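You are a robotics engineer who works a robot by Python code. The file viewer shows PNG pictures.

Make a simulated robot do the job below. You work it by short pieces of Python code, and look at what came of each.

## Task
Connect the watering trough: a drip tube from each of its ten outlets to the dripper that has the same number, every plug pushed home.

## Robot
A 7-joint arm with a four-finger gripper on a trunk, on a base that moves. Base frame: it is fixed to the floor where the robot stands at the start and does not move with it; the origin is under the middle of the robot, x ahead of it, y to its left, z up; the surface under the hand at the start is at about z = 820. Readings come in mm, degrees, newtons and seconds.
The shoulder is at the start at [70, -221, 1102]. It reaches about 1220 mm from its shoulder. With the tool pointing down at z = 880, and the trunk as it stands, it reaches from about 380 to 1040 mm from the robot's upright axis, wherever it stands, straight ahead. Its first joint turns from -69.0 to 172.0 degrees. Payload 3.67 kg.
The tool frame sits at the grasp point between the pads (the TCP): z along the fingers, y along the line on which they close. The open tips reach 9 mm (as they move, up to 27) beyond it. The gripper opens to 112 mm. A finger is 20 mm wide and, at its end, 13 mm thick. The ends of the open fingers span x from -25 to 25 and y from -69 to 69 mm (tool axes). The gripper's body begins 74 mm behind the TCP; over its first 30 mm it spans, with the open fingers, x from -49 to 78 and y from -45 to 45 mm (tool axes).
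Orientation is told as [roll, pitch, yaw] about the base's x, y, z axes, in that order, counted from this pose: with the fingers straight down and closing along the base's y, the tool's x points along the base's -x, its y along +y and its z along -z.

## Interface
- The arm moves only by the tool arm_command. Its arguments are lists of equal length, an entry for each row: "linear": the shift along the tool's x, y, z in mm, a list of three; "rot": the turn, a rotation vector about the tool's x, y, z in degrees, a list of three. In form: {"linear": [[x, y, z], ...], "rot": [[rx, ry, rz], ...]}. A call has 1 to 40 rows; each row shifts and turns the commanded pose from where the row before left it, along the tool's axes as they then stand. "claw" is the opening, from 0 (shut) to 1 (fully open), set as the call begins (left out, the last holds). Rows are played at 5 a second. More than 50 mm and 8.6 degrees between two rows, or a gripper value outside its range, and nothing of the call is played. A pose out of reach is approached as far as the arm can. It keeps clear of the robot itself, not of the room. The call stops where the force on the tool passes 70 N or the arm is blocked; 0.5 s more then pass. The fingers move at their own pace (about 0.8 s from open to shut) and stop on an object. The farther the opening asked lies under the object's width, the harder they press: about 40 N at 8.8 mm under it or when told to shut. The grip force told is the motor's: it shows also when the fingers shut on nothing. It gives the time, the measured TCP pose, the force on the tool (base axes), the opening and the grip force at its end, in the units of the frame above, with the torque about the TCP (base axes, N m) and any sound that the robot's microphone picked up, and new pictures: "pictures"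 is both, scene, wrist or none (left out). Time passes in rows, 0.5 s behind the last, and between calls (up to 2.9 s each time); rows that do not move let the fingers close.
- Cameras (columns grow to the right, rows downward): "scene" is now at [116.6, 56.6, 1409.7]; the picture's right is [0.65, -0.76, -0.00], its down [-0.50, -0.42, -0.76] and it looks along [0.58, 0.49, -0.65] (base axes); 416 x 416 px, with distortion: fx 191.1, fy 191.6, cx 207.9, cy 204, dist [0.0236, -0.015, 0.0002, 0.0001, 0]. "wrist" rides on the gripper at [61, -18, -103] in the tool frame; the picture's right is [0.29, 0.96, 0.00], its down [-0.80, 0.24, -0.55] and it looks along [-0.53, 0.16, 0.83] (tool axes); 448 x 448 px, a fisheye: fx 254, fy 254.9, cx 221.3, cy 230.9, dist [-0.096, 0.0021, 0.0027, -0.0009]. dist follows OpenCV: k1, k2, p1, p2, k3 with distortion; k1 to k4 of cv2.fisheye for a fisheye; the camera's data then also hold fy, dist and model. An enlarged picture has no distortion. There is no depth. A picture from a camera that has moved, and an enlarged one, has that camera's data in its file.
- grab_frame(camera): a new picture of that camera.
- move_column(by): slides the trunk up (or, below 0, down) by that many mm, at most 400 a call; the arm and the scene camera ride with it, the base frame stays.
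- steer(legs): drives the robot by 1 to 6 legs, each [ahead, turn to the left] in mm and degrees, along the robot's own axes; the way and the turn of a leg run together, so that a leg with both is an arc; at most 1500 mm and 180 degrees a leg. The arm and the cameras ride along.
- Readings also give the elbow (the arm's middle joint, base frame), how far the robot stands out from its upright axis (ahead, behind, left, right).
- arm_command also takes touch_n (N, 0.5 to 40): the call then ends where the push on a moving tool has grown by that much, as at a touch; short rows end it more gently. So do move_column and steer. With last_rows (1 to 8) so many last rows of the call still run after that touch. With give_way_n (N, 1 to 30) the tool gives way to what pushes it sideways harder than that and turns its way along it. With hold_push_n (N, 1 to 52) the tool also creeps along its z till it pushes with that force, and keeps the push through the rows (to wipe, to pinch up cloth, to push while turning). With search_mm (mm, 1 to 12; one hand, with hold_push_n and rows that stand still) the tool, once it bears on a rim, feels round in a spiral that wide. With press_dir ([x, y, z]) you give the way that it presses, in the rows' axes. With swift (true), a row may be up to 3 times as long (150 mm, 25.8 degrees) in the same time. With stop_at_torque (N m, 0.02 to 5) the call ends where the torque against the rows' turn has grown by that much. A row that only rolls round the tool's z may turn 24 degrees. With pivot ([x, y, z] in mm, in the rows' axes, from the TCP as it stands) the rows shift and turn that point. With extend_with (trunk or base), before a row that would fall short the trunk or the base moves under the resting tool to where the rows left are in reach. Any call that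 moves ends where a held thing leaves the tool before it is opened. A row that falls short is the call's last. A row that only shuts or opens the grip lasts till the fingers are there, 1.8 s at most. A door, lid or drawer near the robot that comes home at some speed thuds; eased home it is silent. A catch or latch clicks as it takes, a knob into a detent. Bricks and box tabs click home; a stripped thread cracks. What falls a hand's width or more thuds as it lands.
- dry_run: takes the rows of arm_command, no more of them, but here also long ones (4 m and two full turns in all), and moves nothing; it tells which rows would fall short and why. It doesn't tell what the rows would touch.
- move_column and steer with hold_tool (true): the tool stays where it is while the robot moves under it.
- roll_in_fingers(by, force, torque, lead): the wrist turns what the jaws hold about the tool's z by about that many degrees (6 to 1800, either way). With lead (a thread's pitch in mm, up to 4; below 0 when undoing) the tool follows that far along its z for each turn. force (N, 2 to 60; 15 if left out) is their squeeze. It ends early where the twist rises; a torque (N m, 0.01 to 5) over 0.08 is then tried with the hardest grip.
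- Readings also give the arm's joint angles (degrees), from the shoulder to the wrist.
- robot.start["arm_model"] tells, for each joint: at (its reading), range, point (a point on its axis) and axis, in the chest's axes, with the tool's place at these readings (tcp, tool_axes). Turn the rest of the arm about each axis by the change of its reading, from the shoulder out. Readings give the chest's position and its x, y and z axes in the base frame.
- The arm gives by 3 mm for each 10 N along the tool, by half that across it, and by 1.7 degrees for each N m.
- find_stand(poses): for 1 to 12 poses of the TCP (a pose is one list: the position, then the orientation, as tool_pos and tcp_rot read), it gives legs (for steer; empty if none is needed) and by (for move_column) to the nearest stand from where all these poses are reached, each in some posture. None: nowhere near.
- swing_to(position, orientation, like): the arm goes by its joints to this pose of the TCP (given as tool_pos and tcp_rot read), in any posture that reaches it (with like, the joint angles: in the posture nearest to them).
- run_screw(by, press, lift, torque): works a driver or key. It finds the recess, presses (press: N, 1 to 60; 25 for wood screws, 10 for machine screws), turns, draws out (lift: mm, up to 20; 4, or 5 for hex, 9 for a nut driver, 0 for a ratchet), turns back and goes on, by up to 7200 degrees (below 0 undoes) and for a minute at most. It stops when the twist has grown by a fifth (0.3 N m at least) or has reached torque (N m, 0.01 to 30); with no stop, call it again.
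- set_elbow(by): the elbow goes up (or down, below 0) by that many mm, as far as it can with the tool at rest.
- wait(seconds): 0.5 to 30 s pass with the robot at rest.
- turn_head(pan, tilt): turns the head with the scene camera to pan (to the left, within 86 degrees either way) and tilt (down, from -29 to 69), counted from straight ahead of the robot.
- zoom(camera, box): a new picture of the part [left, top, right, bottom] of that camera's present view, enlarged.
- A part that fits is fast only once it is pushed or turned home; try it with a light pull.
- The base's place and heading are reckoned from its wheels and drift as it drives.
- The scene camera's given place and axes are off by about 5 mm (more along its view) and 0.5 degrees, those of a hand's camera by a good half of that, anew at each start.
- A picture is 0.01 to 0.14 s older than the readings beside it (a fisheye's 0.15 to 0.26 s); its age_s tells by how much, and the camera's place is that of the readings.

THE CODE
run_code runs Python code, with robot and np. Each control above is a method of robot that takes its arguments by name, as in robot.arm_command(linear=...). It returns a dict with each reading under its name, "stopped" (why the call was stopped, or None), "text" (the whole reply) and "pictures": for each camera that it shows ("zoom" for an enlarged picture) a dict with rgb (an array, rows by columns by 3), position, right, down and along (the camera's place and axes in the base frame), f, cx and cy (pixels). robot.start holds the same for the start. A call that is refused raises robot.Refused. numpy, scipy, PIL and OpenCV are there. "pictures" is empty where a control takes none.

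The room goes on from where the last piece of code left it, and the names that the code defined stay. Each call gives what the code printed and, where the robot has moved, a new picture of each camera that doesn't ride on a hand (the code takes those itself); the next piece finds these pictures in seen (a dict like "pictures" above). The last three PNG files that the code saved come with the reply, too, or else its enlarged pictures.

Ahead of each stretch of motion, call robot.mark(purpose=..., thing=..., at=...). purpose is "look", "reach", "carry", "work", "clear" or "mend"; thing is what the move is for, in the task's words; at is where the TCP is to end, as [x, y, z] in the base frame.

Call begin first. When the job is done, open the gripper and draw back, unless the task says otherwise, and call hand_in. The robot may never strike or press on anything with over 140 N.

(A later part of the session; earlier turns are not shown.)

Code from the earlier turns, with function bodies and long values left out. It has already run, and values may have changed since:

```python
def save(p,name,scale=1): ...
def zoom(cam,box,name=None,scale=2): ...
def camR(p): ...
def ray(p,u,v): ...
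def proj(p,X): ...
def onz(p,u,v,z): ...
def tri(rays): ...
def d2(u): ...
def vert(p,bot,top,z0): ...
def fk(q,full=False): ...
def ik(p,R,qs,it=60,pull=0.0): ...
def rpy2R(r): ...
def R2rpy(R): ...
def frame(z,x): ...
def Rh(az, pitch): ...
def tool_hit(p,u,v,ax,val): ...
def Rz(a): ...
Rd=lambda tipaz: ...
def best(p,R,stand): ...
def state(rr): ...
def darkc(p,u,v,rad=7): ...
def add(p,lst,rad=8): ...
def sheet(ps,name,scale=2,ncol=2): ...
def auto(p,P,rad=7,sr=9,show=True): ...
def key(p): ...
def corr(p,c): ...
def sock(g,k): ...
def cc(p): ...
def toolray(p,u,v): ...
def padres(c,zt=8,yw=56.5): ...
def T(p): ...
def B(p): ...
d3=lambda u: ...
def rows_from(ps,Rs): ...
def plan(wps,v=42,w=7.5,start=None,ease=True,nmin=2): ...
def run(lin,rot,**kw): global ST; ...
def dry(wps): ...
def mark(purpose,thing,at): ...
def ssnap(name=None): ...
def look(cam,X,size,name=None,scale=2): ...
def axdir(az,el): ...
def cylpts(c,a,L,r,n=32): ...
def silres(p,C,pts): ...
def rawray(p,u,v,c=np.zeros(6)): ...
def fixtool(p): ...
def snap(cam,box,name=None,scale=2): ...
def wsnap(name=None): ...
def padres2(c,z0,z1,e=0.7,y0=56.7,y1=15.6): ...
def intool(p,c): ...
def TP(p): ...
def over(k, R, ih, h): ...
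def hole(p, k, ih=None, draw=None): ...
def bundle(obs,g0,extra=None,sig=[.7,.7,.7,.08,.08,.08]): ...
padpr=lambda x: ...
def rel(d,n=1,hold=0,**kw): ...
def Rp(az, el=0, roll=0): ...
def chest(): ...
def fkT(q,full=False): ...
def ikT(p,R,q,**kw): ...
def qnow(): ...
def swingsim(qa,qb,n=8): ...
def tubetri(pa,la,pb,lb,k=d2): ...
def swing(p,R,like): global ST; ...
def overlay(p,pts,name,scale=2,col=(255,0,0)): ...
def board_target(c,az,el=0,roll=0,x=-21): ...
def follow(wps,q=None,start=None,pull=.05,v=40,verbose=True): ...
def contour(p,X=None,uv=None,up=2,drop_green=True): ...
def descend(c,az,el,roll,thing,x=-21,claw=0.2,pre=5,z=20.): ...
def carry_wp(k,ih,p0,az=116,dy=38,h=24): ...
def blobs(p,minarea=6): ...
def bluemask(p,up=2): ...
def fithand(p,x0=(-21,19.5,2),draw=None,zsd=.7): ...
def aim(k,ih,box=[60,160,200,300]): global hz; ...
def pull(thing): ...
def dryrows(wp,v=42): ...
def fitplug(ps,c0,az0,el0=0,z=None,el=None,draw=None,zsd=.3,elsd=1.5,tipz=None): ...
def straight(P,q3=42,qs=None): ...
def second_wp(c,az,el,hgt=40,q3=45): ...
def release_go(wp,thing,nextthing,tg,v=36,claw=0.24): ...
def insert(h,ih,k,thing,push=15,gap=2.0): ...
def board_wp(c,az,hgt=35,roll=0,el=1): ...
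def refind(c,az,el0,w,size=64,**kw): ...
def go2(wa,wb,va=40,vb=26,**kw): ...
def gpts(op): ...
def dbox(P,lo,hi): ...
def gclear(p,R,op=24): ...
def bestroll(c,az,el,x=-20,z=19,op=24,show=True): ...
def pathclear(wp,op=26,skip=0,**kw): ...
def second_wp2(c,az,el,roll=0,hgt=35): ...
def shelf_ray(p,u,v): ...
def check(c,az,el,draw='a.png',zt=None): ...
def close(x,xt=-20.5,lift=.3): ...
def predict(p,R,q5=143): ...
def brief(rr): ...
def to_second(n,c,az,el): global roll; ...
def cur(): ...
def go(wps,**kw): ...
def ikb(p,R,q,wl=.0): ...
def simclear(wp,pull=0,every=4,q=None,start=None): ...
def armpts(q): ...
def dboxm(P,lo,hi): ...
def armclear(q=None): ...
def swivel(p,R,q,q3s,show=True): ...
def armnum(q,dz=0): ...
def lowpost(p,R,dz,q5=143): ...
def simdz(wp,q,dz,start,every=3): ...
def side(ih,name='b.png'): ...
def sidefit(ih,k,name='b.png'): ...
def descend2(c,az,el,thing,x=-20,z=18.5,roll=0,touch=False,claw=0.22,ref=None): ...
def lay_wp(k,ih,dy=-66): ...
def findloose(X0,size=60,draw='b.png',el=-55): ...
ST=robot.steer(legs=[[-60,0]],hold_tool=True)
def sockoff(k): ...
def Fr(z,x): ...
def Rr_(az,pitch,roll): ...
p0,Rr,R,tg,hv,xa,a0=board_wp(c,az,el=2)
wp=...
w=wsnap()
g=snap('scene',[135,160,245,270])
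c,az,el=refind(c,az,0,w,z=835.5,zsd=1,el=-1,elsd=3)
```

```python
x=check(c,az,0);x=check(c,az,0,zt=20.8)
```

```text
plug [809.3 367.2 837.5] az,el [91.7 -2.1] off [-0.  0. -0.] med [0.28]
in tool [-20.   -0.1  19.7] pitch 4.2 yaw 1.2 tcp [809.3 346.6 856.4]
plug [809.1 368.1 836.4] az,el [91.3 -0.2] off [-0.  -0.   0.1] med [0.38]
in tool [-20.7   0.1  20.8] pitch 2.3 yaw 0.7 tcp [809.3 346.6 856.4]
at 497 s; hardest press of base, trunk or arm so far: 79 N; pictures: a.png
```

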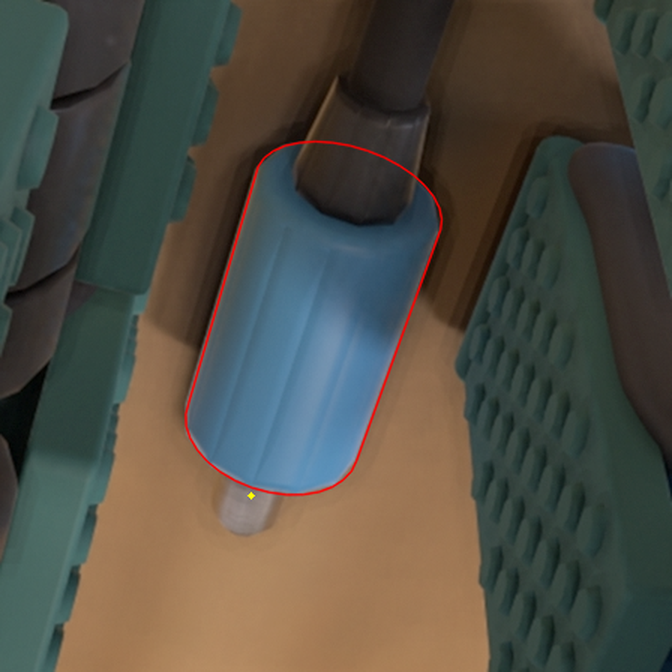

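```python
close(x,lift=0)
ih=np.array([-20.7,20.8,1.5]);p0,Rr=cur();R=Rh(-6,ih[2]);hv=over('d7',R,ih,24)
wp=[(p0+[-5,3,35],None),((690,395,940),Rh(-80,82)),((530,480,975),Rh(-70,76)),((445,630,995),Rh(-48,62)),((438,770,1010),Rh(-18,34)),((480,792,995),Rh(-7,8)),(hv+[-35,3,3],Rh(-6,2)),(hv,R)]
dryrows(wp+[(hv+[0,0,-30],R)]);cl=pathclear(wp,op=13,skip=3);q=simclear(wp,every=5)
```

```text
t=498.2 pos=[808.3 345.9 855.3] F=[-0.7 -0.3  1.2] w=12.5 q=[91, 57, 69, 79, 97, 70, 121] stop=
    ['mean force: [-0.14, 0.14, 0.61]', 'stops so far: 2']
28 every row is in reach
path clearance bench,trough,drippers [38.1 63.6  7.8] [ 0 75 75] 76
[92, 57, 69, 79, 97, 70, 122] 0 elbow [ 404.  119. 1236.] wrist [ 807.  337. 1088.] axis to manifold,drippers,bench,shelf [317. 378. 258. 305.]
[99, 62, 68, 97, 88, 78, 130] 0 elbow [ 374.   90. 1269.] wrist [ 723.  399. 1151.] axis to manifold,drippers,bench,shelf [294. 333. 321. 281.]
[103, 65, 66, 115, 83, 85, 138] 0 elbow [ 353.   72. 1282.] wrist [ 611.  464. 1175.] axis to manifold,drippers,bench,shelf [279. 294. 345. 290.]
[105, 62, 66, 129, 81, 90, 148] 0 elbow [ 369.   88. 1295.] wrist [ 503.  539. 1191.] axis to manifold,drippers,bench,shelf [309. 289. 361. 301.]
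[105, 47, 67, 137, 78, 96, 156] 0 elbow [ 451.  193. 1323.] wrist [ 407.  655. 1193.] axis to manifold,drippers,bench,shelf [367. 321. 363. 223.]
[107, 29, 66, 137, 74, 101, 158] 0 elbow [ 506.  340. 1357.] wrist [ 340.  756. 1181.] axis to manifold,drippers,bench,shelf [400. 354. 351. 162.]
[110, 15, 61, 135, 66, 105, 157] 0 elbow [ 512.  467. 1394.] wrist [ 286.  818. 1154.] axis to manifold,drippers,bench,shelf [420. 371. 324. 134.]
[113, 3, 53, 135, 56, 109, 159] 0 elbow [ 492.  564. 1422.] wrist [ 249.  830. 1102.] axis to manifold,drippers,bench,shelf [428. 371. 272. 139.]
[114, -6, 40, 131, 43, 114, 163] 0 elbow [ 472.  640. 1419.] wrist [ 267.  818. 1022.] axis to manifold,drippers,bench,shelf [393. 324. 192. 160.]
[114, -4, 31, 123, 34, 109, 161] 0 elbow [ 479.  621. 1417.] wrist [360. 802. 987.] axis to manifold,drippers,bench,shelf [313. 233. 157. 150.]
at 498 s; hardest press of base, trunk or arm so far: 79 N; pictures: scene
```

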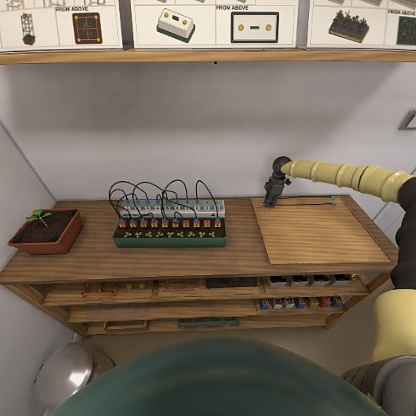

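```python
mark('carry','drip tube 9 to dripper 9',hv);go(wp[:6],v=34);armclear()
```

```text
t=504.1 pos=[483.9 794.1 992.6] F=[0.2 0.4 0.1] w=12.5 q=[116, -8, 39, 131, 46, 112, 166] stop=
    ['stops so far: 2']
elbow [ 458.  658. 1434.] wrist [ 266.  821. 1024.] axis to manifold,drippers,bench,shelf [400. 328. 194. 168.]
at 504 s; hardest press of base, trunk or arm so far: 79 N; pictures: scene
```

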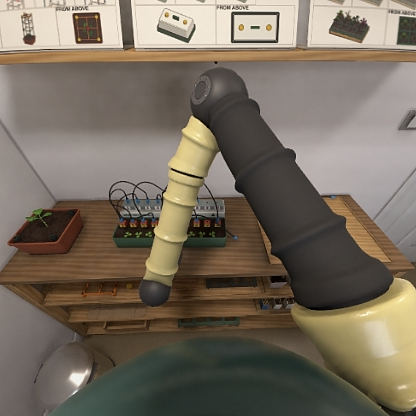

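```python
w=wsnap();g=snap('scene',[140,160,280,300]);sheet([w,g],'b.png')
```

```text
at 504 s; hardest press of base, trunk or arm so far: 79 N; pictures: b.png
```

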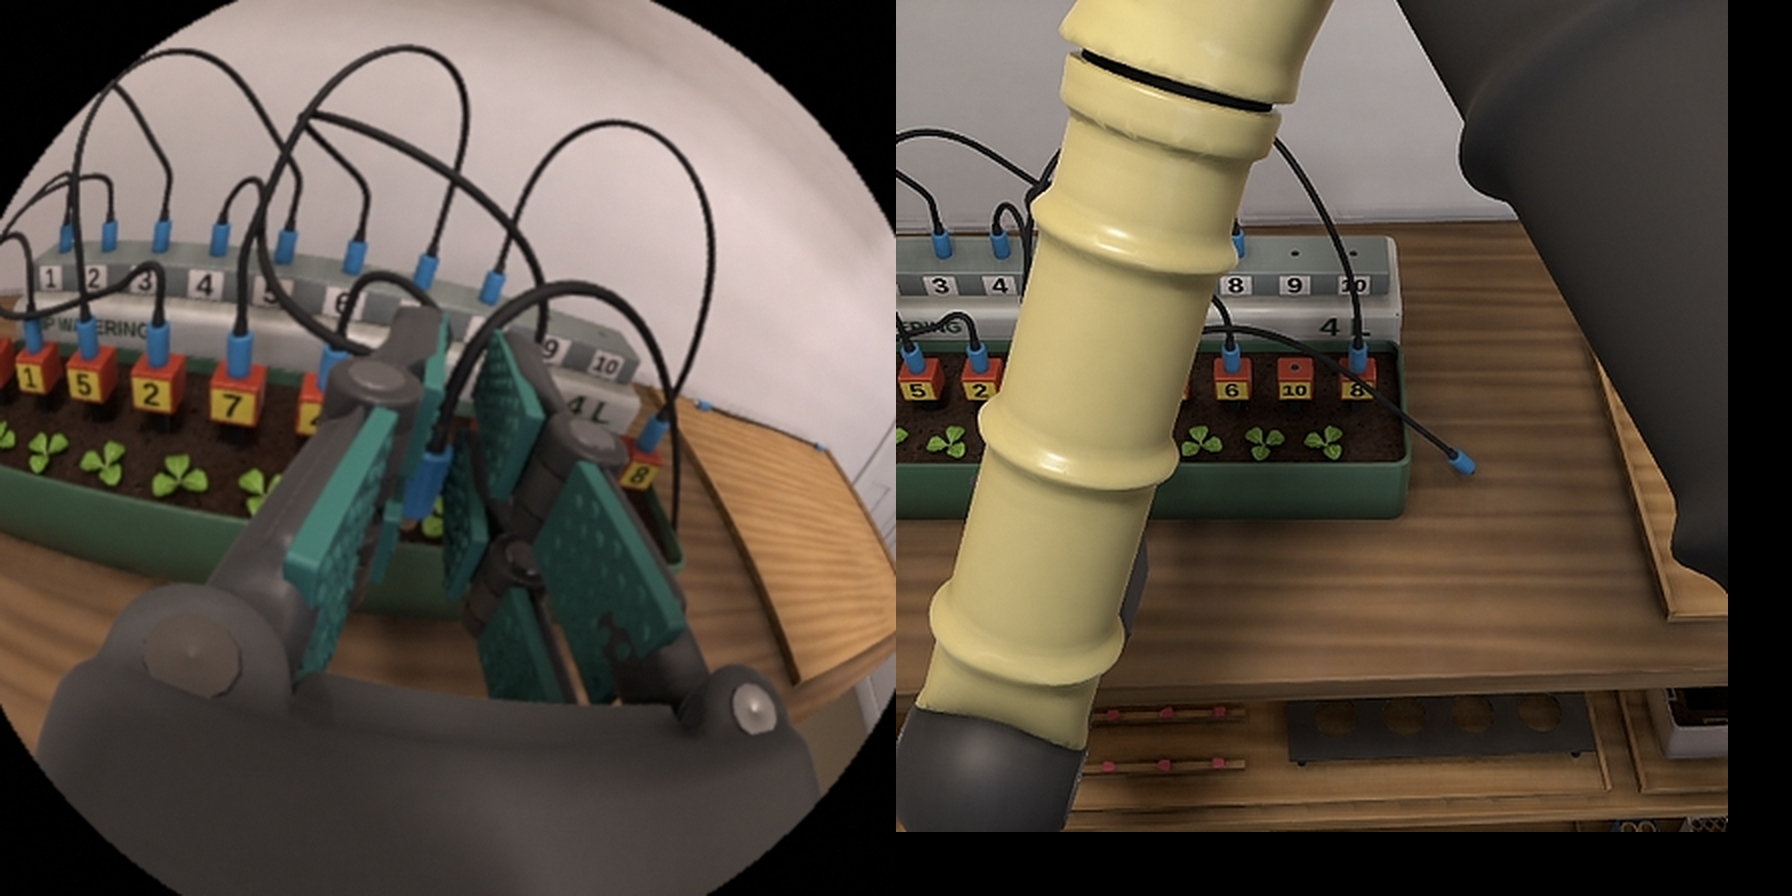

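```python
dryrows(wp[6:]+[(hv+[0,0,-30],R)]);go(wp[6:],v=22);armclear()
```

```text
6 every row is in reach
t=505.8 pos=[579.6 779.5 983.3] F=[-1.3 -0.4 -0.2] w=12.5 q=[116, -7, 29, 123, 37, 106, 164] stop=
    ['stops so far: 2']
elbow [ 464.  644. 1433.] wrist [360. 803. 991.] axis to manifold,drippers,bench,shelf [317. 235. 161. 158.]
at 506 s; hardest press of base, trunk or arm so far: 79 N; pictures: scene
```

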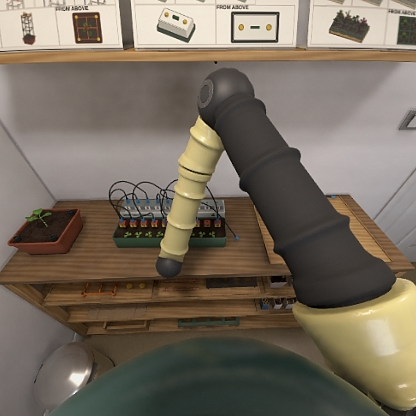

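```python
ih,hl,w,g=aim('d7',ih,[140,160,270,290])
```

```text
in hand x,z,pitch,y [-21.2  20.8   1.6  -0.4] med 0.78 67
hole d7 off [0.77, -0.16] r 3.56 n 52 score 1800 in tool [-56.3   1.4  22.9]
at 506 s; hardest press of base, trunk or arm so far: 79 N; pictures: a.png, c.png
```

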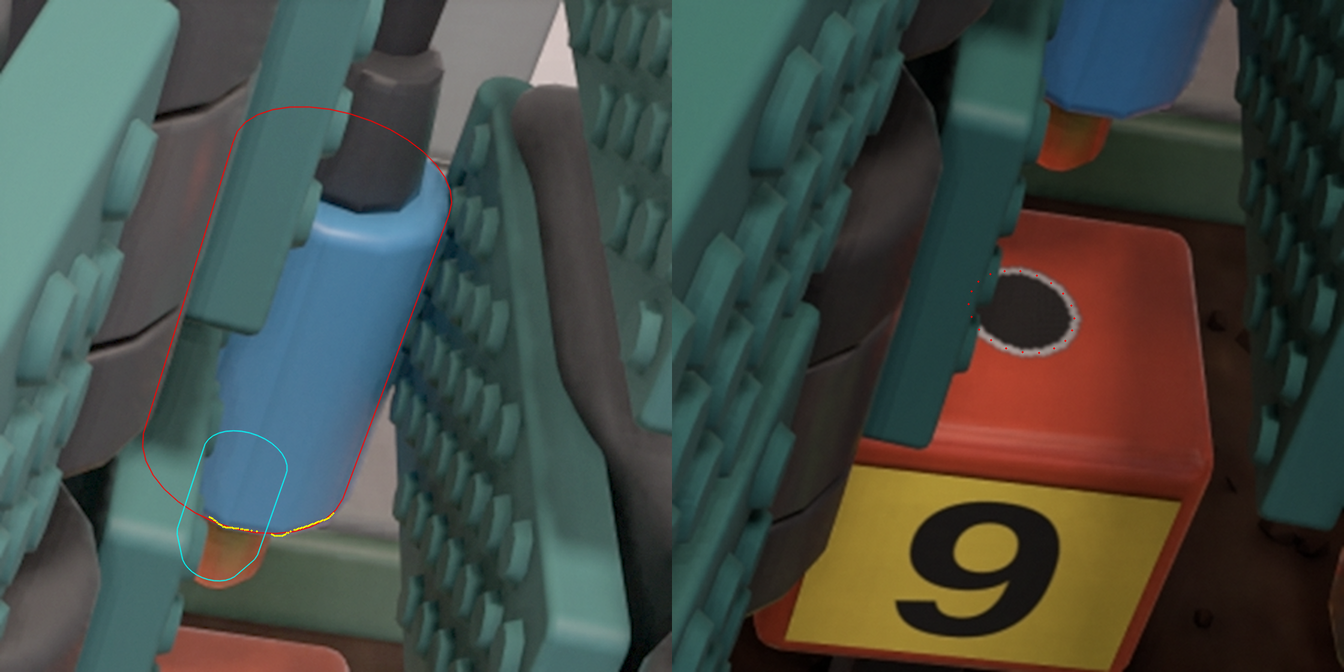

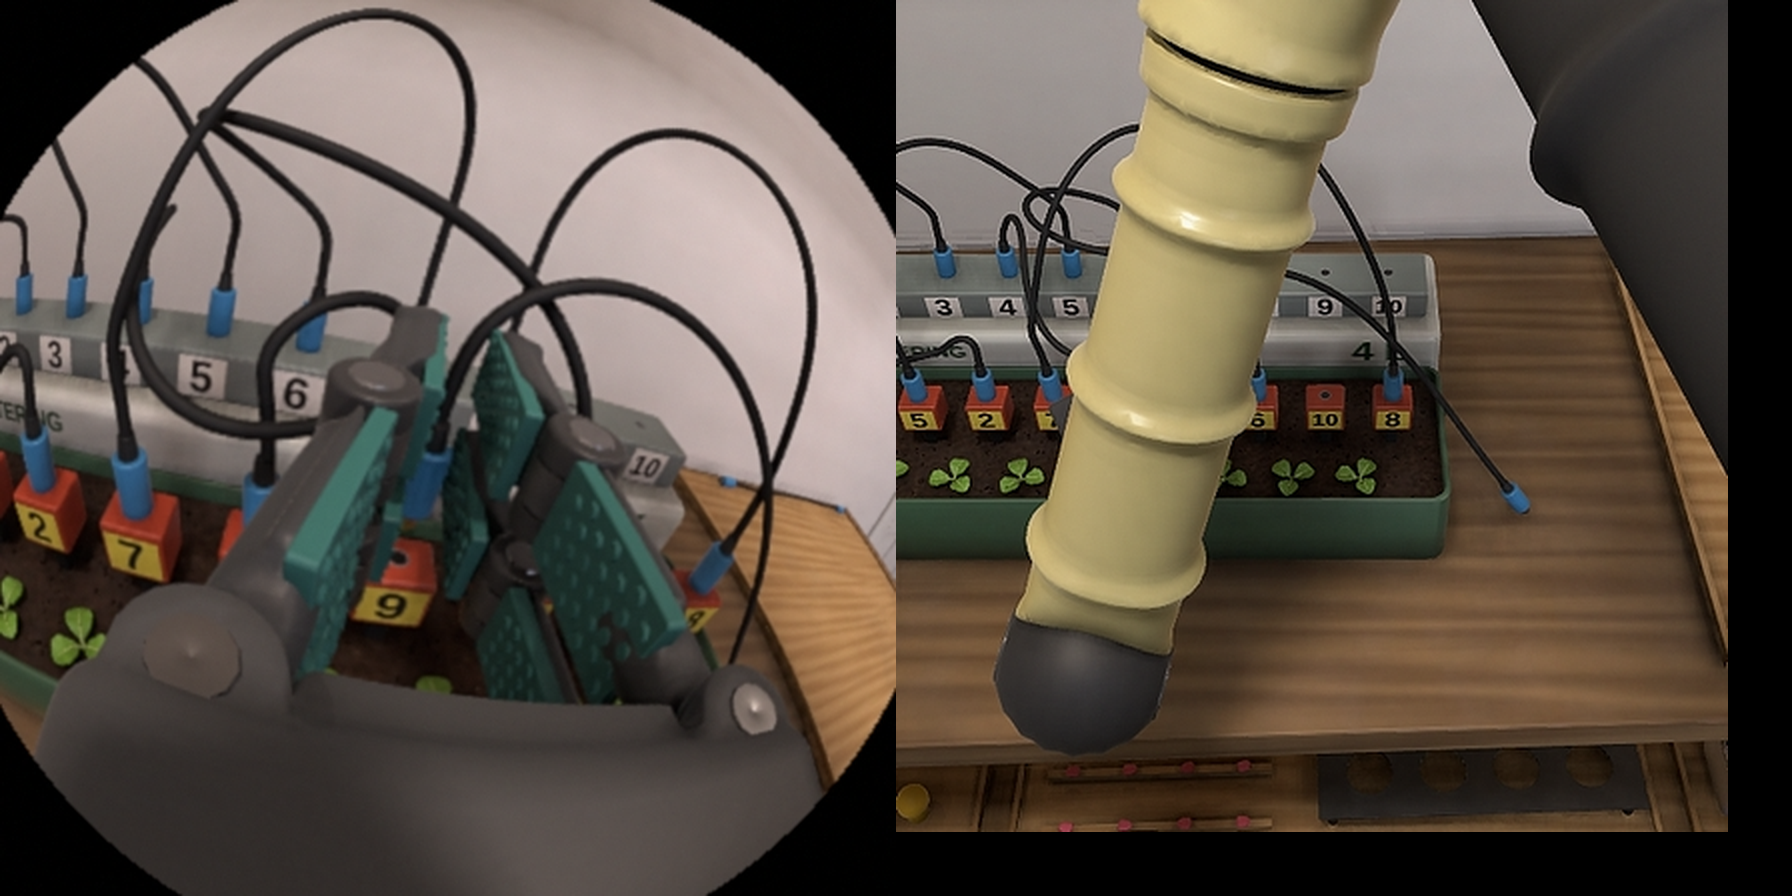

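```python
ih=np.array([-21.5,21.2,1.3,-.3]);print(insert(hl+[0,.35,0],ih,'d7','drip tube 9 plug into dripper 9'));armclear()
```

```text
move [-13.3   1.8   1.2]
t=509.5 pos=[577.7 777.3 958. ] F=[-1.9  2.3  5.6] w=12.5 q=[113, -8, 28, 122, 36, 108, 166] stop=stopped in row 16: the force on the tool changed by as much as
    ['heard: snap', 'stops so far: 2']
shoulder over socket [-2.3 -1.4 -0.2]
t=510.4 pos=[577.9 777.3 958.2] F=[-1.5  2.7  2. ] w=12.5 q=[113, -8, 28, 122, 36, 107, 166] stop=stopped in row 2: the force on the tool changed by as much as 
    ['stops so far: 2']
True
elbow [ 469.  653. 1409.] wrist [357. 800. 964.] axis to manifold,drippers,bench,shelf [311. 230. 134. 163.]
at 510 s; hardest press of base, trunk or arm so far: 79 N; pictures: scene
```

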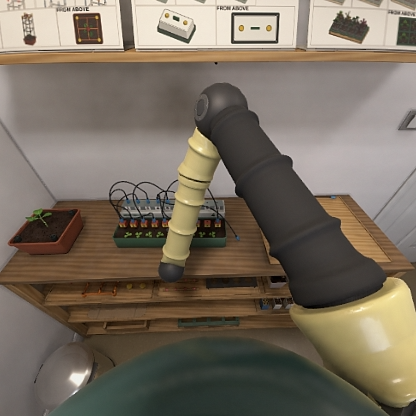

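```python
c,az,el=findloose(np.array([575,530,828.]),size=30,el=-55);g=snap('scene',[170,170,270,270],'a.png')
```

```text
plug [583.2 545.8 836.6] az,el [266.7 -62.4] off [-0.   0.1  1.5] med [0.14]
at 510 s; hardest press of base, trunk or arm so far: 79 N; pictures: b.png, a.png
```

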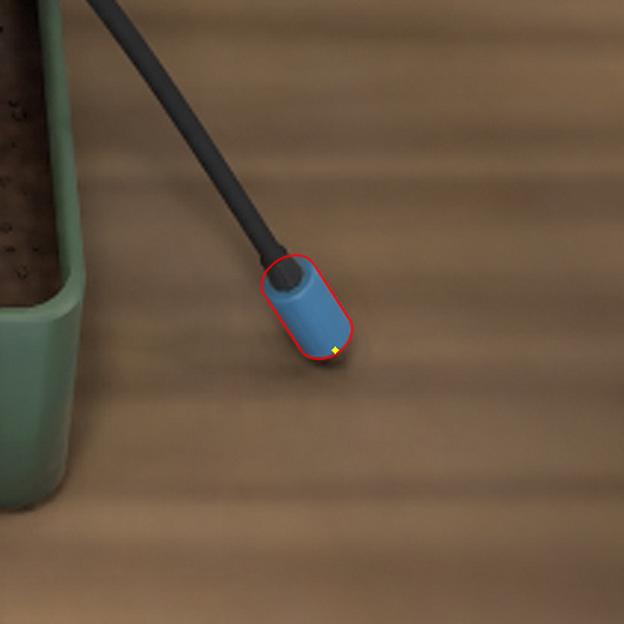

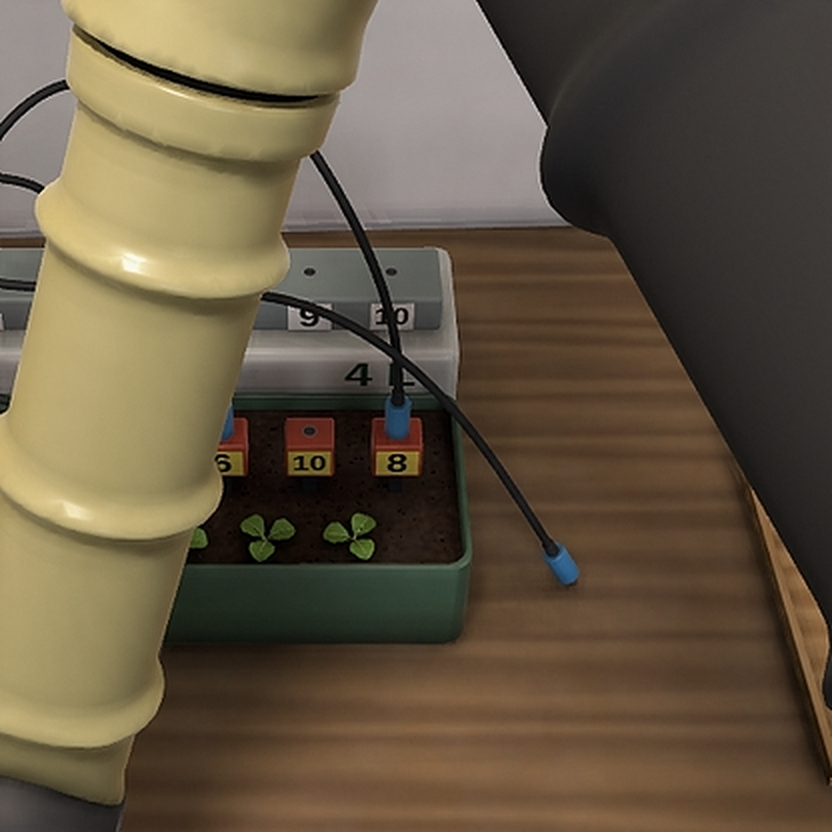

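```python
p0,Rr=cur();el=-60;R=Rp(az,el,0);tg=c-R@np.array([-20.5,0,19.]);hv=tg-R[:,2]*38
wp=[(p0-Rr[:,2]*35+[0,0,2],Rr),(p0+[-62,-15,22],Rh(6,16)),((525,670,985),Rh(44,33)),((555,535,945),Rh(78,33)),(hv,R)]
dryrows(wp);pathclear(wp,skip=3);q=simclear(wp,every=3);print(hv,gclear(tg,R))
```

```text
18 every row is in reach
path clearance bench,trough,drippers [28.9 42.6  9.5] [40 29  0] 41
[113, -8, 29, 123, 36, 109, 166] 0 elbow [ 470.  653. 1405.] wrist [346. 801. 964.] axis to manifold,drippers,bench,shelf [319. 239. 134. 164.]
[115, -5, 31, 130, 33, 107, 164] 0 elbow [ 470.  632. 1427.] wrist [306. 779. 999.] axis to manifold,drippers,bench,shelf [360. 285. 169. 157.]
[120, 1, 31, 136, 26, 96, 160] 0 elbow [ 468.  578. 1468.] wrist [ 305.  736. 1043.] axis to manifold,drippers,bench,shelf [379. 304. 213. 148.]
[123, 5, 26, 140, 13, 86, 157] 0 elbow [ 461.  528. 1497.] wrist [ 320.  680. 1063.] axis to manifold,drippers,bench,shelf [376. 299. 233. 151.]
[128, 11, 19, 142, -1, 73, 154] 0 elbow [ 448.  469. 1526.] wrist [ 344.  623. 1081.] axis to manifold,drippers,bench,shelf [361. 288. 251. 162.]
[132, 18, 12, 141, -16, 58, 153] 0 elbow [ 427.  399. 1547.] wrist [ 375.  565. 1099.] axis to manifold,drippers,bench,shelf [342. 278. 269. 181.]
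[136, 27, 6, 139, -35, 43, 153] 0 elbow [ 404.  309. 1544.] wrist [ 410.  504. 1104.] axis to manifold,drippers,bench,shelf [329. 276. 274. 203.]
[137, 43, 4, 134, -62, 26, 159] 0 elbow [ 366.  183. 1496.] wrist [ 451.  432. 1093.] axis to manifold,drippers,bench,shelf [324. 286. 263. 239.]
[137, 51, 3, 129, -90, 19, 172] 29 elbow [ 342.  124. 1452.] wrist [ 473.  384. 1069.] axis to manifold,drippers,bench,shelf [329. 298. 239. 268.]
[123, 17, -19, 120, -90, 67, 172] 53 elbow [ 468.  395. 1481.] wrist [ 507.  331. 1006.] axis to manifold,drippers,bench,shelf [333. 310. 176. 140.]
[117, 11, -23, 116, -90, 76, 172] 54 elbow [ 493.  450. 1441.] wrist [526. 316. 980.] axis to manifold,drippers,bench,shelf [329. 313. 150. 121.]
[581.  506.7 882.8] [ 9.9 21.6 45.7]
at 510 s; hardest press of base, trunk or arm so far: 79 N; pictures: scene
```

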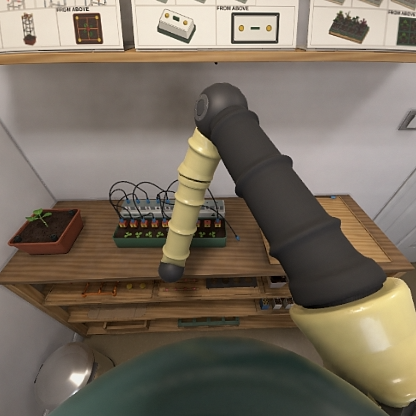

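```python
for mid in ([((520,670,985),Rh(48,40)),((555,545,955),Rh(80,46))],[((530,660,985),Rh(44,42)),((570,530,950),Rh(74,48))]):
    wp=[(p0-Rr[:,2]*35+[0,0,2],Rr),(p0+[-62,-15,22],Rh(6,16))]+mid+[(hv,R)]
    dryrows(wp);pathclear(wp,skip=3);q=simclear(wp,every=3)
```

```text
19 every row is in reach
path clearance bench,trough,drippers [28.9 45.   9.2] [43  0  0] 44
[113, -8, 29, 123, 36, 109, 166] 0 elbow [ 470.  653. 1405.] wrist [346. 801. 964.] axis to manifold,drippers,bench,shelf [319. 239. 134. 164.]
[115, -5, 32, 130, 33, 106, 164] 0 elbow [ 470.  631. 1428.] wrist [ 306.  778. 1000.] axis to manifold,drippers,bench,shelf [361. 285. 170. 157.]
[120, 1, 31, 136, 26, 95, 160] 0 elbow [ 467.  576. 1469.] wrist [ 305.  734. 1044.] axis to manifold,drippers,bench,shelf [380. 304. 214. 148.]
[124, 5, 26, 140, 15, 84, 156] 0 elbow [ 459.  527. 1502.] wrist [ 321.  684. 1068.] axis to manifold,drippers,bench,shelf [377. 301. 238. 154.]
[129, 11, 21, 142, 3, 70, 152] 0 elbow [ 443.  472. 1533.] wrist [ 344.  634. 1090.] axis to manifold,drippers,bench,shelf [364. 293. 260. 168.]
[133, 17, 15, 141, -10, 54, 150] 0 elbow [ 421.  411. 1557.] wrist [ 374.  585. 1111.] axis to manifold,drippers,bench,shelf [347. 283. 281. 187.]
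[137, 24, 10, 139, -23, 37, 149] 0 elbow [ 398.  339. 1566.] wrist [ 410.  538. 1128.] axis to manifold,drippers,bench,shelf [332. 280. 298. 210.]
[139, 37, 8, 135, -40, 20, 147] 0 elbow [ 371.  231. 1534.] wrist [ 449.  479. 1129.] axis to manifold,drippers,bench,shelf [321. 282. 299. 230.]
[137, 56, 15, 129, -52, -6, 138] 0 elbow [ 323.   95. 1431.] wrist [ 498.  419. 1122.] axis to manifold,drippers,bench,shelf [316. 294. 292. 282.]
[125, 70, 30, 121, -44, -23, 116] 0 elbow [ 287.   31. 1323.] wrist [ 538.  369. 1090.] axis to manifold,drippers,bench,shelf [314. 304. 260. 346.]
[101, 74, 48, 112, -21, -30, 84] 0 elbow [ 280.   19. 1247.] wrist [ 567.  320. 1004.] axis to manifold,drippers,bench,shelf [316. 311. 174. 404.]
[99, 74, 50, 111, -19, -31, 80] 0 elbow [ 281.   20. 1241.] wrist [570. 315. 994.] axis to manifold,drippers,bench,shelf [317. 313. 164. 408.]
19 every row is in reach
path clearance bench,trough,drippers [28.9 45.   9. ] [43  0  0] 44
[113, -8, 29, 123, 36, 109, 166] 0 elbow [ 470.  653. 1405.] wrist [346. 801. 964.] axis to manifold,drippers,bench,shelf [319. 239. 134. 164.]
[115, -5, 32, 130, 33, 106, 164] 0 elbow [ 470.  631. 1428.] wrist [ 306.  778. 1000.] axis to manifold,drippers,bench,shelf [361. 286. 170. 157.]
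[120, 1, 31, 136, 26, 95, 160] 0 elbow [ 467.  576. 1470.] wrist [ 306.  734. 1045.] axis to manifold,drippers,bench,shelf [380. 304. 215. 148.]
[124, 6, 27, 140, 16, 83, 155] 0 elbow [ 458.  522. 1505.] wrist [ 323.  683. 1071.] axis to manifold,drippers,bench,shelf [377. 301. 241. 155.]
[130, 12, 21, 142, 4, 67, 151] 0 elbow [ 439.  462. 1538.] wrist [ 349.  631. 1097.] axis to manifold,drippers,bench,shelf [362. 292. 267. 171.]
[135, 18, 14, 141, -7, 50, 149] 0 elbow [ 414.  396. 1563.] wrist [ 384.  579. 1119.] axis to manifold,drippers,bench,shelf [343. 283. 289. 194.]
[139, 26, 9, 138, -20, 32, 146] 0 elbow [ 389.  317. 1567.] wrist [ 423.  526. 1134.] axis to manifold,drippers,bench,shelf [328. 281. 304. 219.]
[141, 41, 7, 133, -36, 13, 141] 0 elbow [ 357.  196. 1521.] wrist [ 470.  453. 1130.] axis to manifold,drippers,bench,shelf [319. 288. 300. 239.]
[138, 57, 12, 125, -45, -9, 131] 0 elbow [ 317.   91. 1432.] wrist [ 519.  394. 1118.] axis to manifold,drippers,bench,shelf [318. 304. 288. 281.]
[123, 71, 29, 119, -39, -22, 111] 0 elbow [ 284.   28. 1315.] wrist [ 546.  350. 1071.] axis to manifold,drippers,bench,shelf [317. 309. 241. 354.]
[102, 74, 47, 112, -20, -30, 82] 0 elbow [ 282.   20. 1250.] wrist [ 568.  317. 1002.] axis to manifold,drippers,bench,shelf [318. 312. 172. 401.]
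[100, 74, 48, 111, -18, -31, 79] 0 elbow [ 283.   21. 1245.] wrist [570. 315. 994.] axis to manifold,drippers,bench,shelf [318. 313. 164. 405.]
at 510 s; hardest press of base, trunk or arm so far: 79 N; pictures: scene
```

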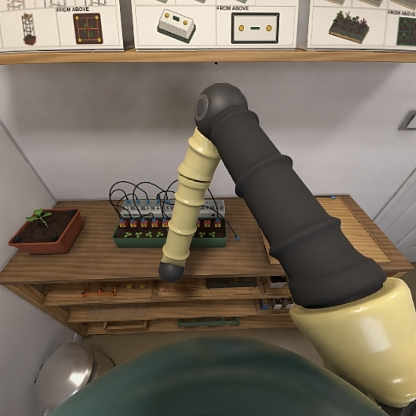

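```python
import inspect
print(cur())
print(c,az,tg,hv)
```

```text
(array([577.9, 777.3, 958.2]), array([[ 0. , -0.1,  1. ],
       [-0. , -1. , -0.1],
       [ 1. , -0. , -0. ]]))
[583.2 545.8 836.6] 266.7401467884651 [582.9 539.6 863.8] [581.  506.7 882.8]
at 510 s; hardest press of base, trunk or arm so far: 79 N; pictures: none, as the robot has not moved
```

```python
g=snap('scene',[100,150,300,350],'a.png')
g2=snap('scene',[0,0,416,416],'b.png')
p0,Rr=cur()
wp=[(p0-Rr[:,2]*35+[0,0,2],Rr),(p0+[-62,-15,22],Rh(6,16)),((520,670,985),Rh(48,40)),((555,545,955),Rh(80,46)),(hv,R)]
print(R, np.degrees(np.arctan2(R[1,2],R[0,2])))
dryrows(wp) if False else None
pathclear(wp,skip=3); simclear(wp)
```

```text
[[ 0.   1.   0. ]
 [ 0.5 -0.1  0.9]
 [ 0.9  0.  -0.5]] 86.74014678846511
path clearance bench,trough,drippers [28.9 45.   9.2] [43  0  0] 44
[113, -8, 29, 123, 36, 109, 166] 0 elbow [ 470.  653. 1405.] wrist [346. 801. 964.] axis to manifold,drippers,bench,shelf [319. 239. 134. 164.]
[117, -3, 32, 133, 31, 103, 163] 0 elbow [ 469.  614. 1443.] wrist [ 302.  764. 1017.] axis to manifold,drippers,bench,shelf [370. 296. 187. 152.]
[123, 4, 28, 139, 18, 88, 157] 0 elbow [ 462.  545. 1491.] wrist [ 315.  700. 1060.] axis to manifold,drippers,bench,shelf [379. 303. 230. 151.]
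[129, 11, 21, 142, 3, 70, 152] 0 elbow [ 443.  472. 1533.] wrist [ 344.  634. 1090.] axis to manifold,drippers,bench,shelf [364. 293. 260. 168.]
[135, 19, 13, 141, -14, 48, 150] 0 elbow [ 413.  389. 1563.] wrist [ 386.  569. 1117.] axis to manifold,drippers,bench,shelf [341. 282. 287. 195.]
[139, 31, 8, 137, -34, 26, 148] 0 elbow [ 382.  272. 1550.] wrist [ 435.  500. 1129.] axis to manifold,drippers,bench,shelf [324. 281. 299. 223.]
[137, 56, 15, 129, -52, -6, 138] 0 elbow [ 323.   95. 1431.] wrist [ 498.  419. 1122.] axis to manifold,drippers,bench,shelf [316. 294. 292. 282.]
[117, 73, 37, 119, -37, -25, 106] 0 elbow [ 279.   22. 1291.] wrist [ 548.  350. 1063.] axis to manifold,drippers,bench,shelf [314. 305. 233. 371.]
[99, 74, 50, 111, -19, -31, 80] 0 elbow [ 281.   20. 1241.] wrist [570. 315. 994.] axis to manifold,drippers,bench,shelf [317. 313. 164. 408.]
at 510 s; hardest press of base, trunk or arm so far: 79 N; pictures: a.png, b.png
```

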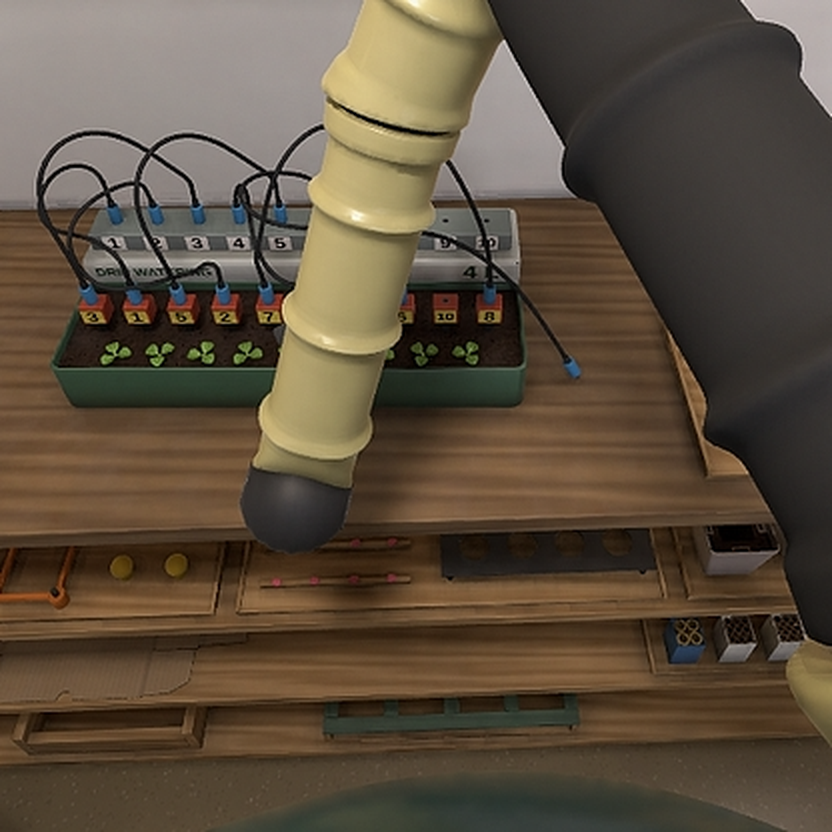

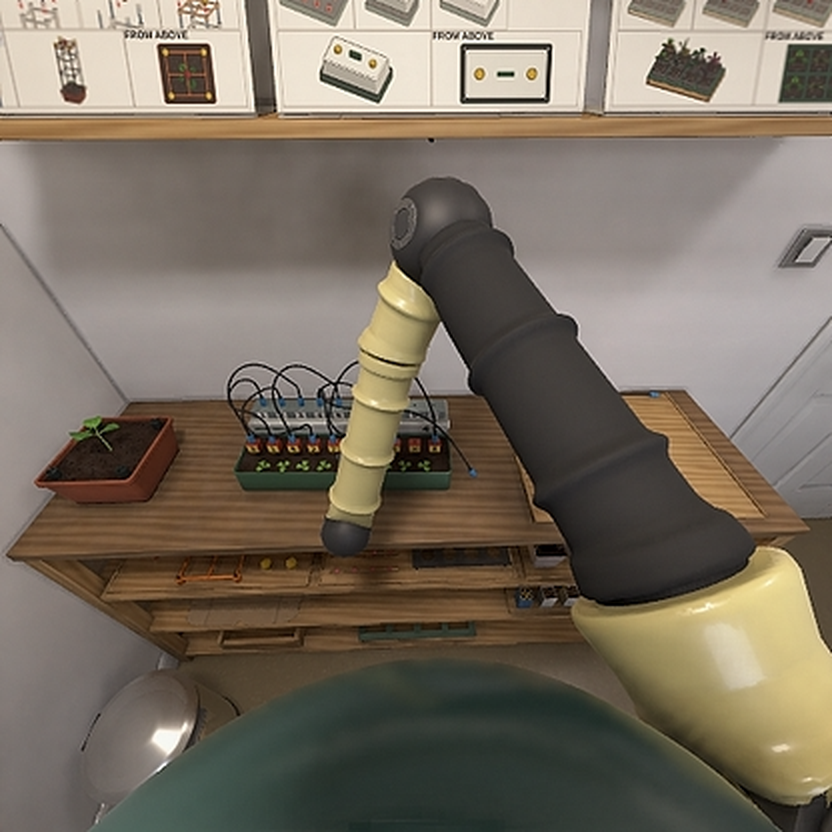

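```python
release_go(wp,'drip tube 9 plug in dripper 9','drip tube 9, outlet plug',tg,v=38)
print(ST['text'][:600]); print(cur(), qnow())
```

```text
t=511.4 pos=[577.8 776.9 957.8] F=[-1.2 -0.9 -0.9] w=26.4 q=[113, -8, 28, 122, 35, 108, 166] stop=
    ['mean force: [-0.35, -0.28, 0.34]', 'stops so far: 2']
t=515.8 pos=[582.2 505.9 886.8] F=[ 0.5 -0.3  0.2] w=26.4 q=[105, 73, 43, 111, -15, -30, 77] stop=
    ['stops so far: 2']
t: 515.8
tool_pos: [458.3, 620.3, 886.8]
tcp_rot: [-0.1, 59.8, -81.1]
ft_force: [0.6, -0.2, 0.2]
ft_torque: [0.0, 0.0, 0.01]
grip_width: 26.4
gripper_force: 0.1
joint angles: [104.9, 73.0, 42.8, 111.4, -14.6, -30.1, 77.3]
elbow: [276.4, 87.9, 1261.0]
joints allow a turn about the tool's z of: [160.0, -270.0]
trunk travel left (down, up): [-686.0, 154.0]
robot x, y, heading: [-245.6, 626.9, 24.4]
stands out: [669.0, 280.0, 300.0, 803.0]
chest position: [-242.9, 629.6, 1238.9]
chest axes: [[0.91, 0.4147, 0.0], [-0.4147, 0.91, 0.0005], [0.0002, -0.0005, 1.0]]
head pan, tilt: [-12.1, 42.0]
hardest
(array([582.2, 505.9, 886.8]), array([[ 0. ,  1. ,  0.1],
       [ 0.5, -0.1,  0.9],
       [ 0.9, -0. , -0.5]])) [104.9  73.   42.8 111.4 -14.6 -30.1  77.3]
at 516 s; hardest press of base, trunk or arm so far: 79 N; pictures: scene
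```

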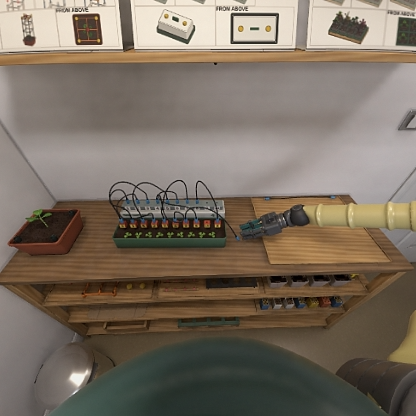

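```python
w=wsnap(); c,az,el=refind(c,az,el,w)
print(c,az,el)
g=snap('scene',[100,150,300,350]); sheet([w,g],'c.png')
print(bestroll(c,az,el))
```

```text
plug [580.4 543.2 841.5] az,el [268.3 -65. ] off [-0.   0.   0.1] med [0.26]
in tool [-19.7  -3.6  54.9] tcp [581.6 505.5 886.2]
[580.4 543.2 841.5] 268.2561084161573 -65.03253172513512
-50 [ 7.8 14.4 36.4] tool az 141 pitch 16
-40 [ 8.7 16.5 38.5] tool az 131 pitch 19
-30 [ 9.9 19.2 41.2] tool az 121 pitch 21
-20 [11.4 22.4 44.4] tool az 110 pitch 23
-10 [13.  25.9 47.9] tool az 99 pitch 25
0 [14.8 28.3 51.4] tool az 88 pitch 25
10 [13.  24.5 51.3] tool az 77 pitch 25
20 [11.4 21.1 49.2] tool az 66 pitch 23
30 [ 9.9 18.1 45.9] tool az 56 pitch 21
40 [ 8.7 15.6 42.1] tool az 45 pitch 19
50 [ 7.8 13.8 38.7] tool az 36 pitch 16
0
at 516 s; hardest press of base, trunk or arm so far: 79 N; pictures: a.png, c.png
```

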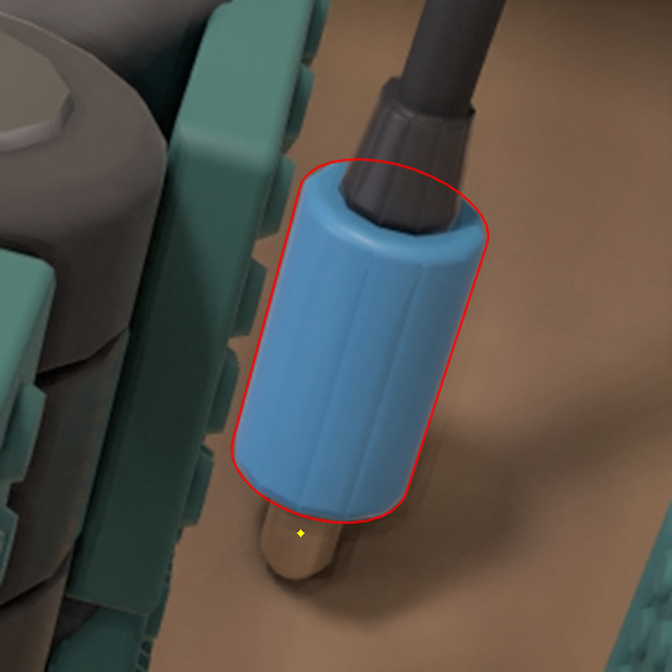

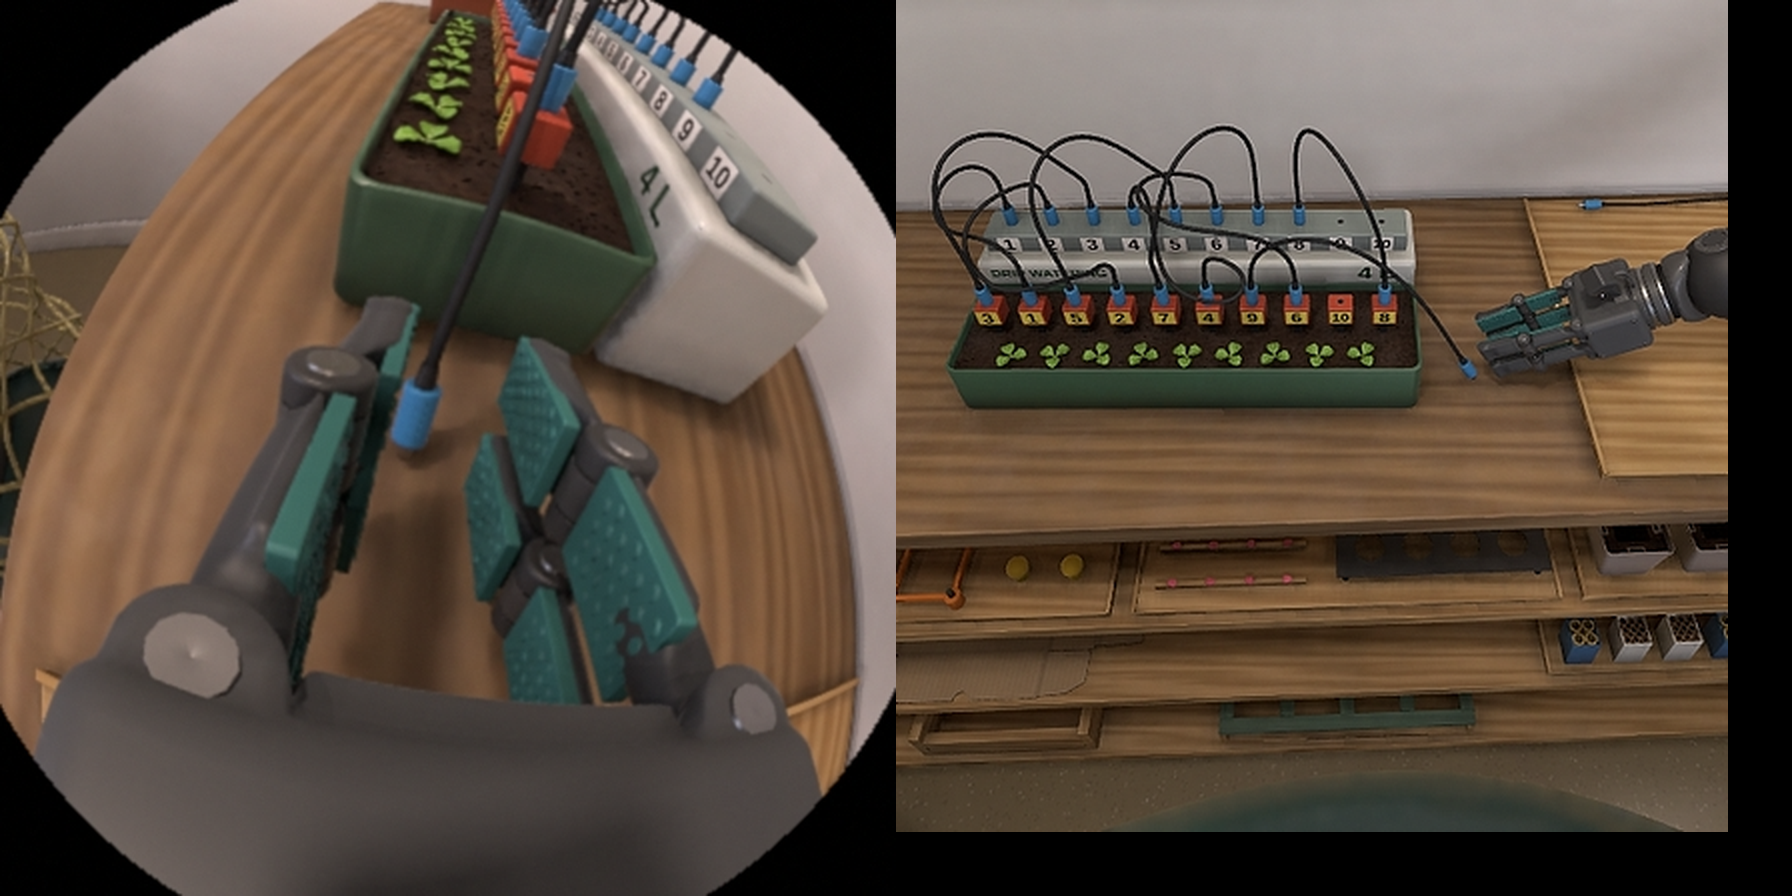

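```python
descend2(c,az,el+1.5,'drip tube 9, outlet plug',roll=0,ref=TP(w),x=-20.5,z=19)
```

```text
t=516.8 pos=[580.7 536.3 868. ] F=[ 0.1  0.3 -0.1] w=24.2 q=[97, 70, 48, 110, -7, -30, 68] stop=
    ['stops so far: 2']
at 517 s; hardest press of base, trunk or arm so far: 79 N; pictures: scene
```

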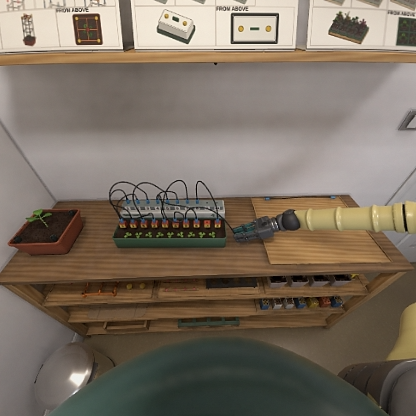

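```python
x=check(c,az,el); w=wsnap(); g=look('scene',c,40); sheet([w,g],'c.png')
```

```text
plug [581.4 545.7 839. ] az,el [265.1 -62.1] off [-0.   0.  -0.1] med [0.37]
in tool [-20.2   0.5  21.7] pitch -1.2 yaw -1.2 tcp [580.6 535.5 866.7]
at 517 s; hardest press of base, trunk or arm so far: 79 N; pictures: a.png, c.png
```

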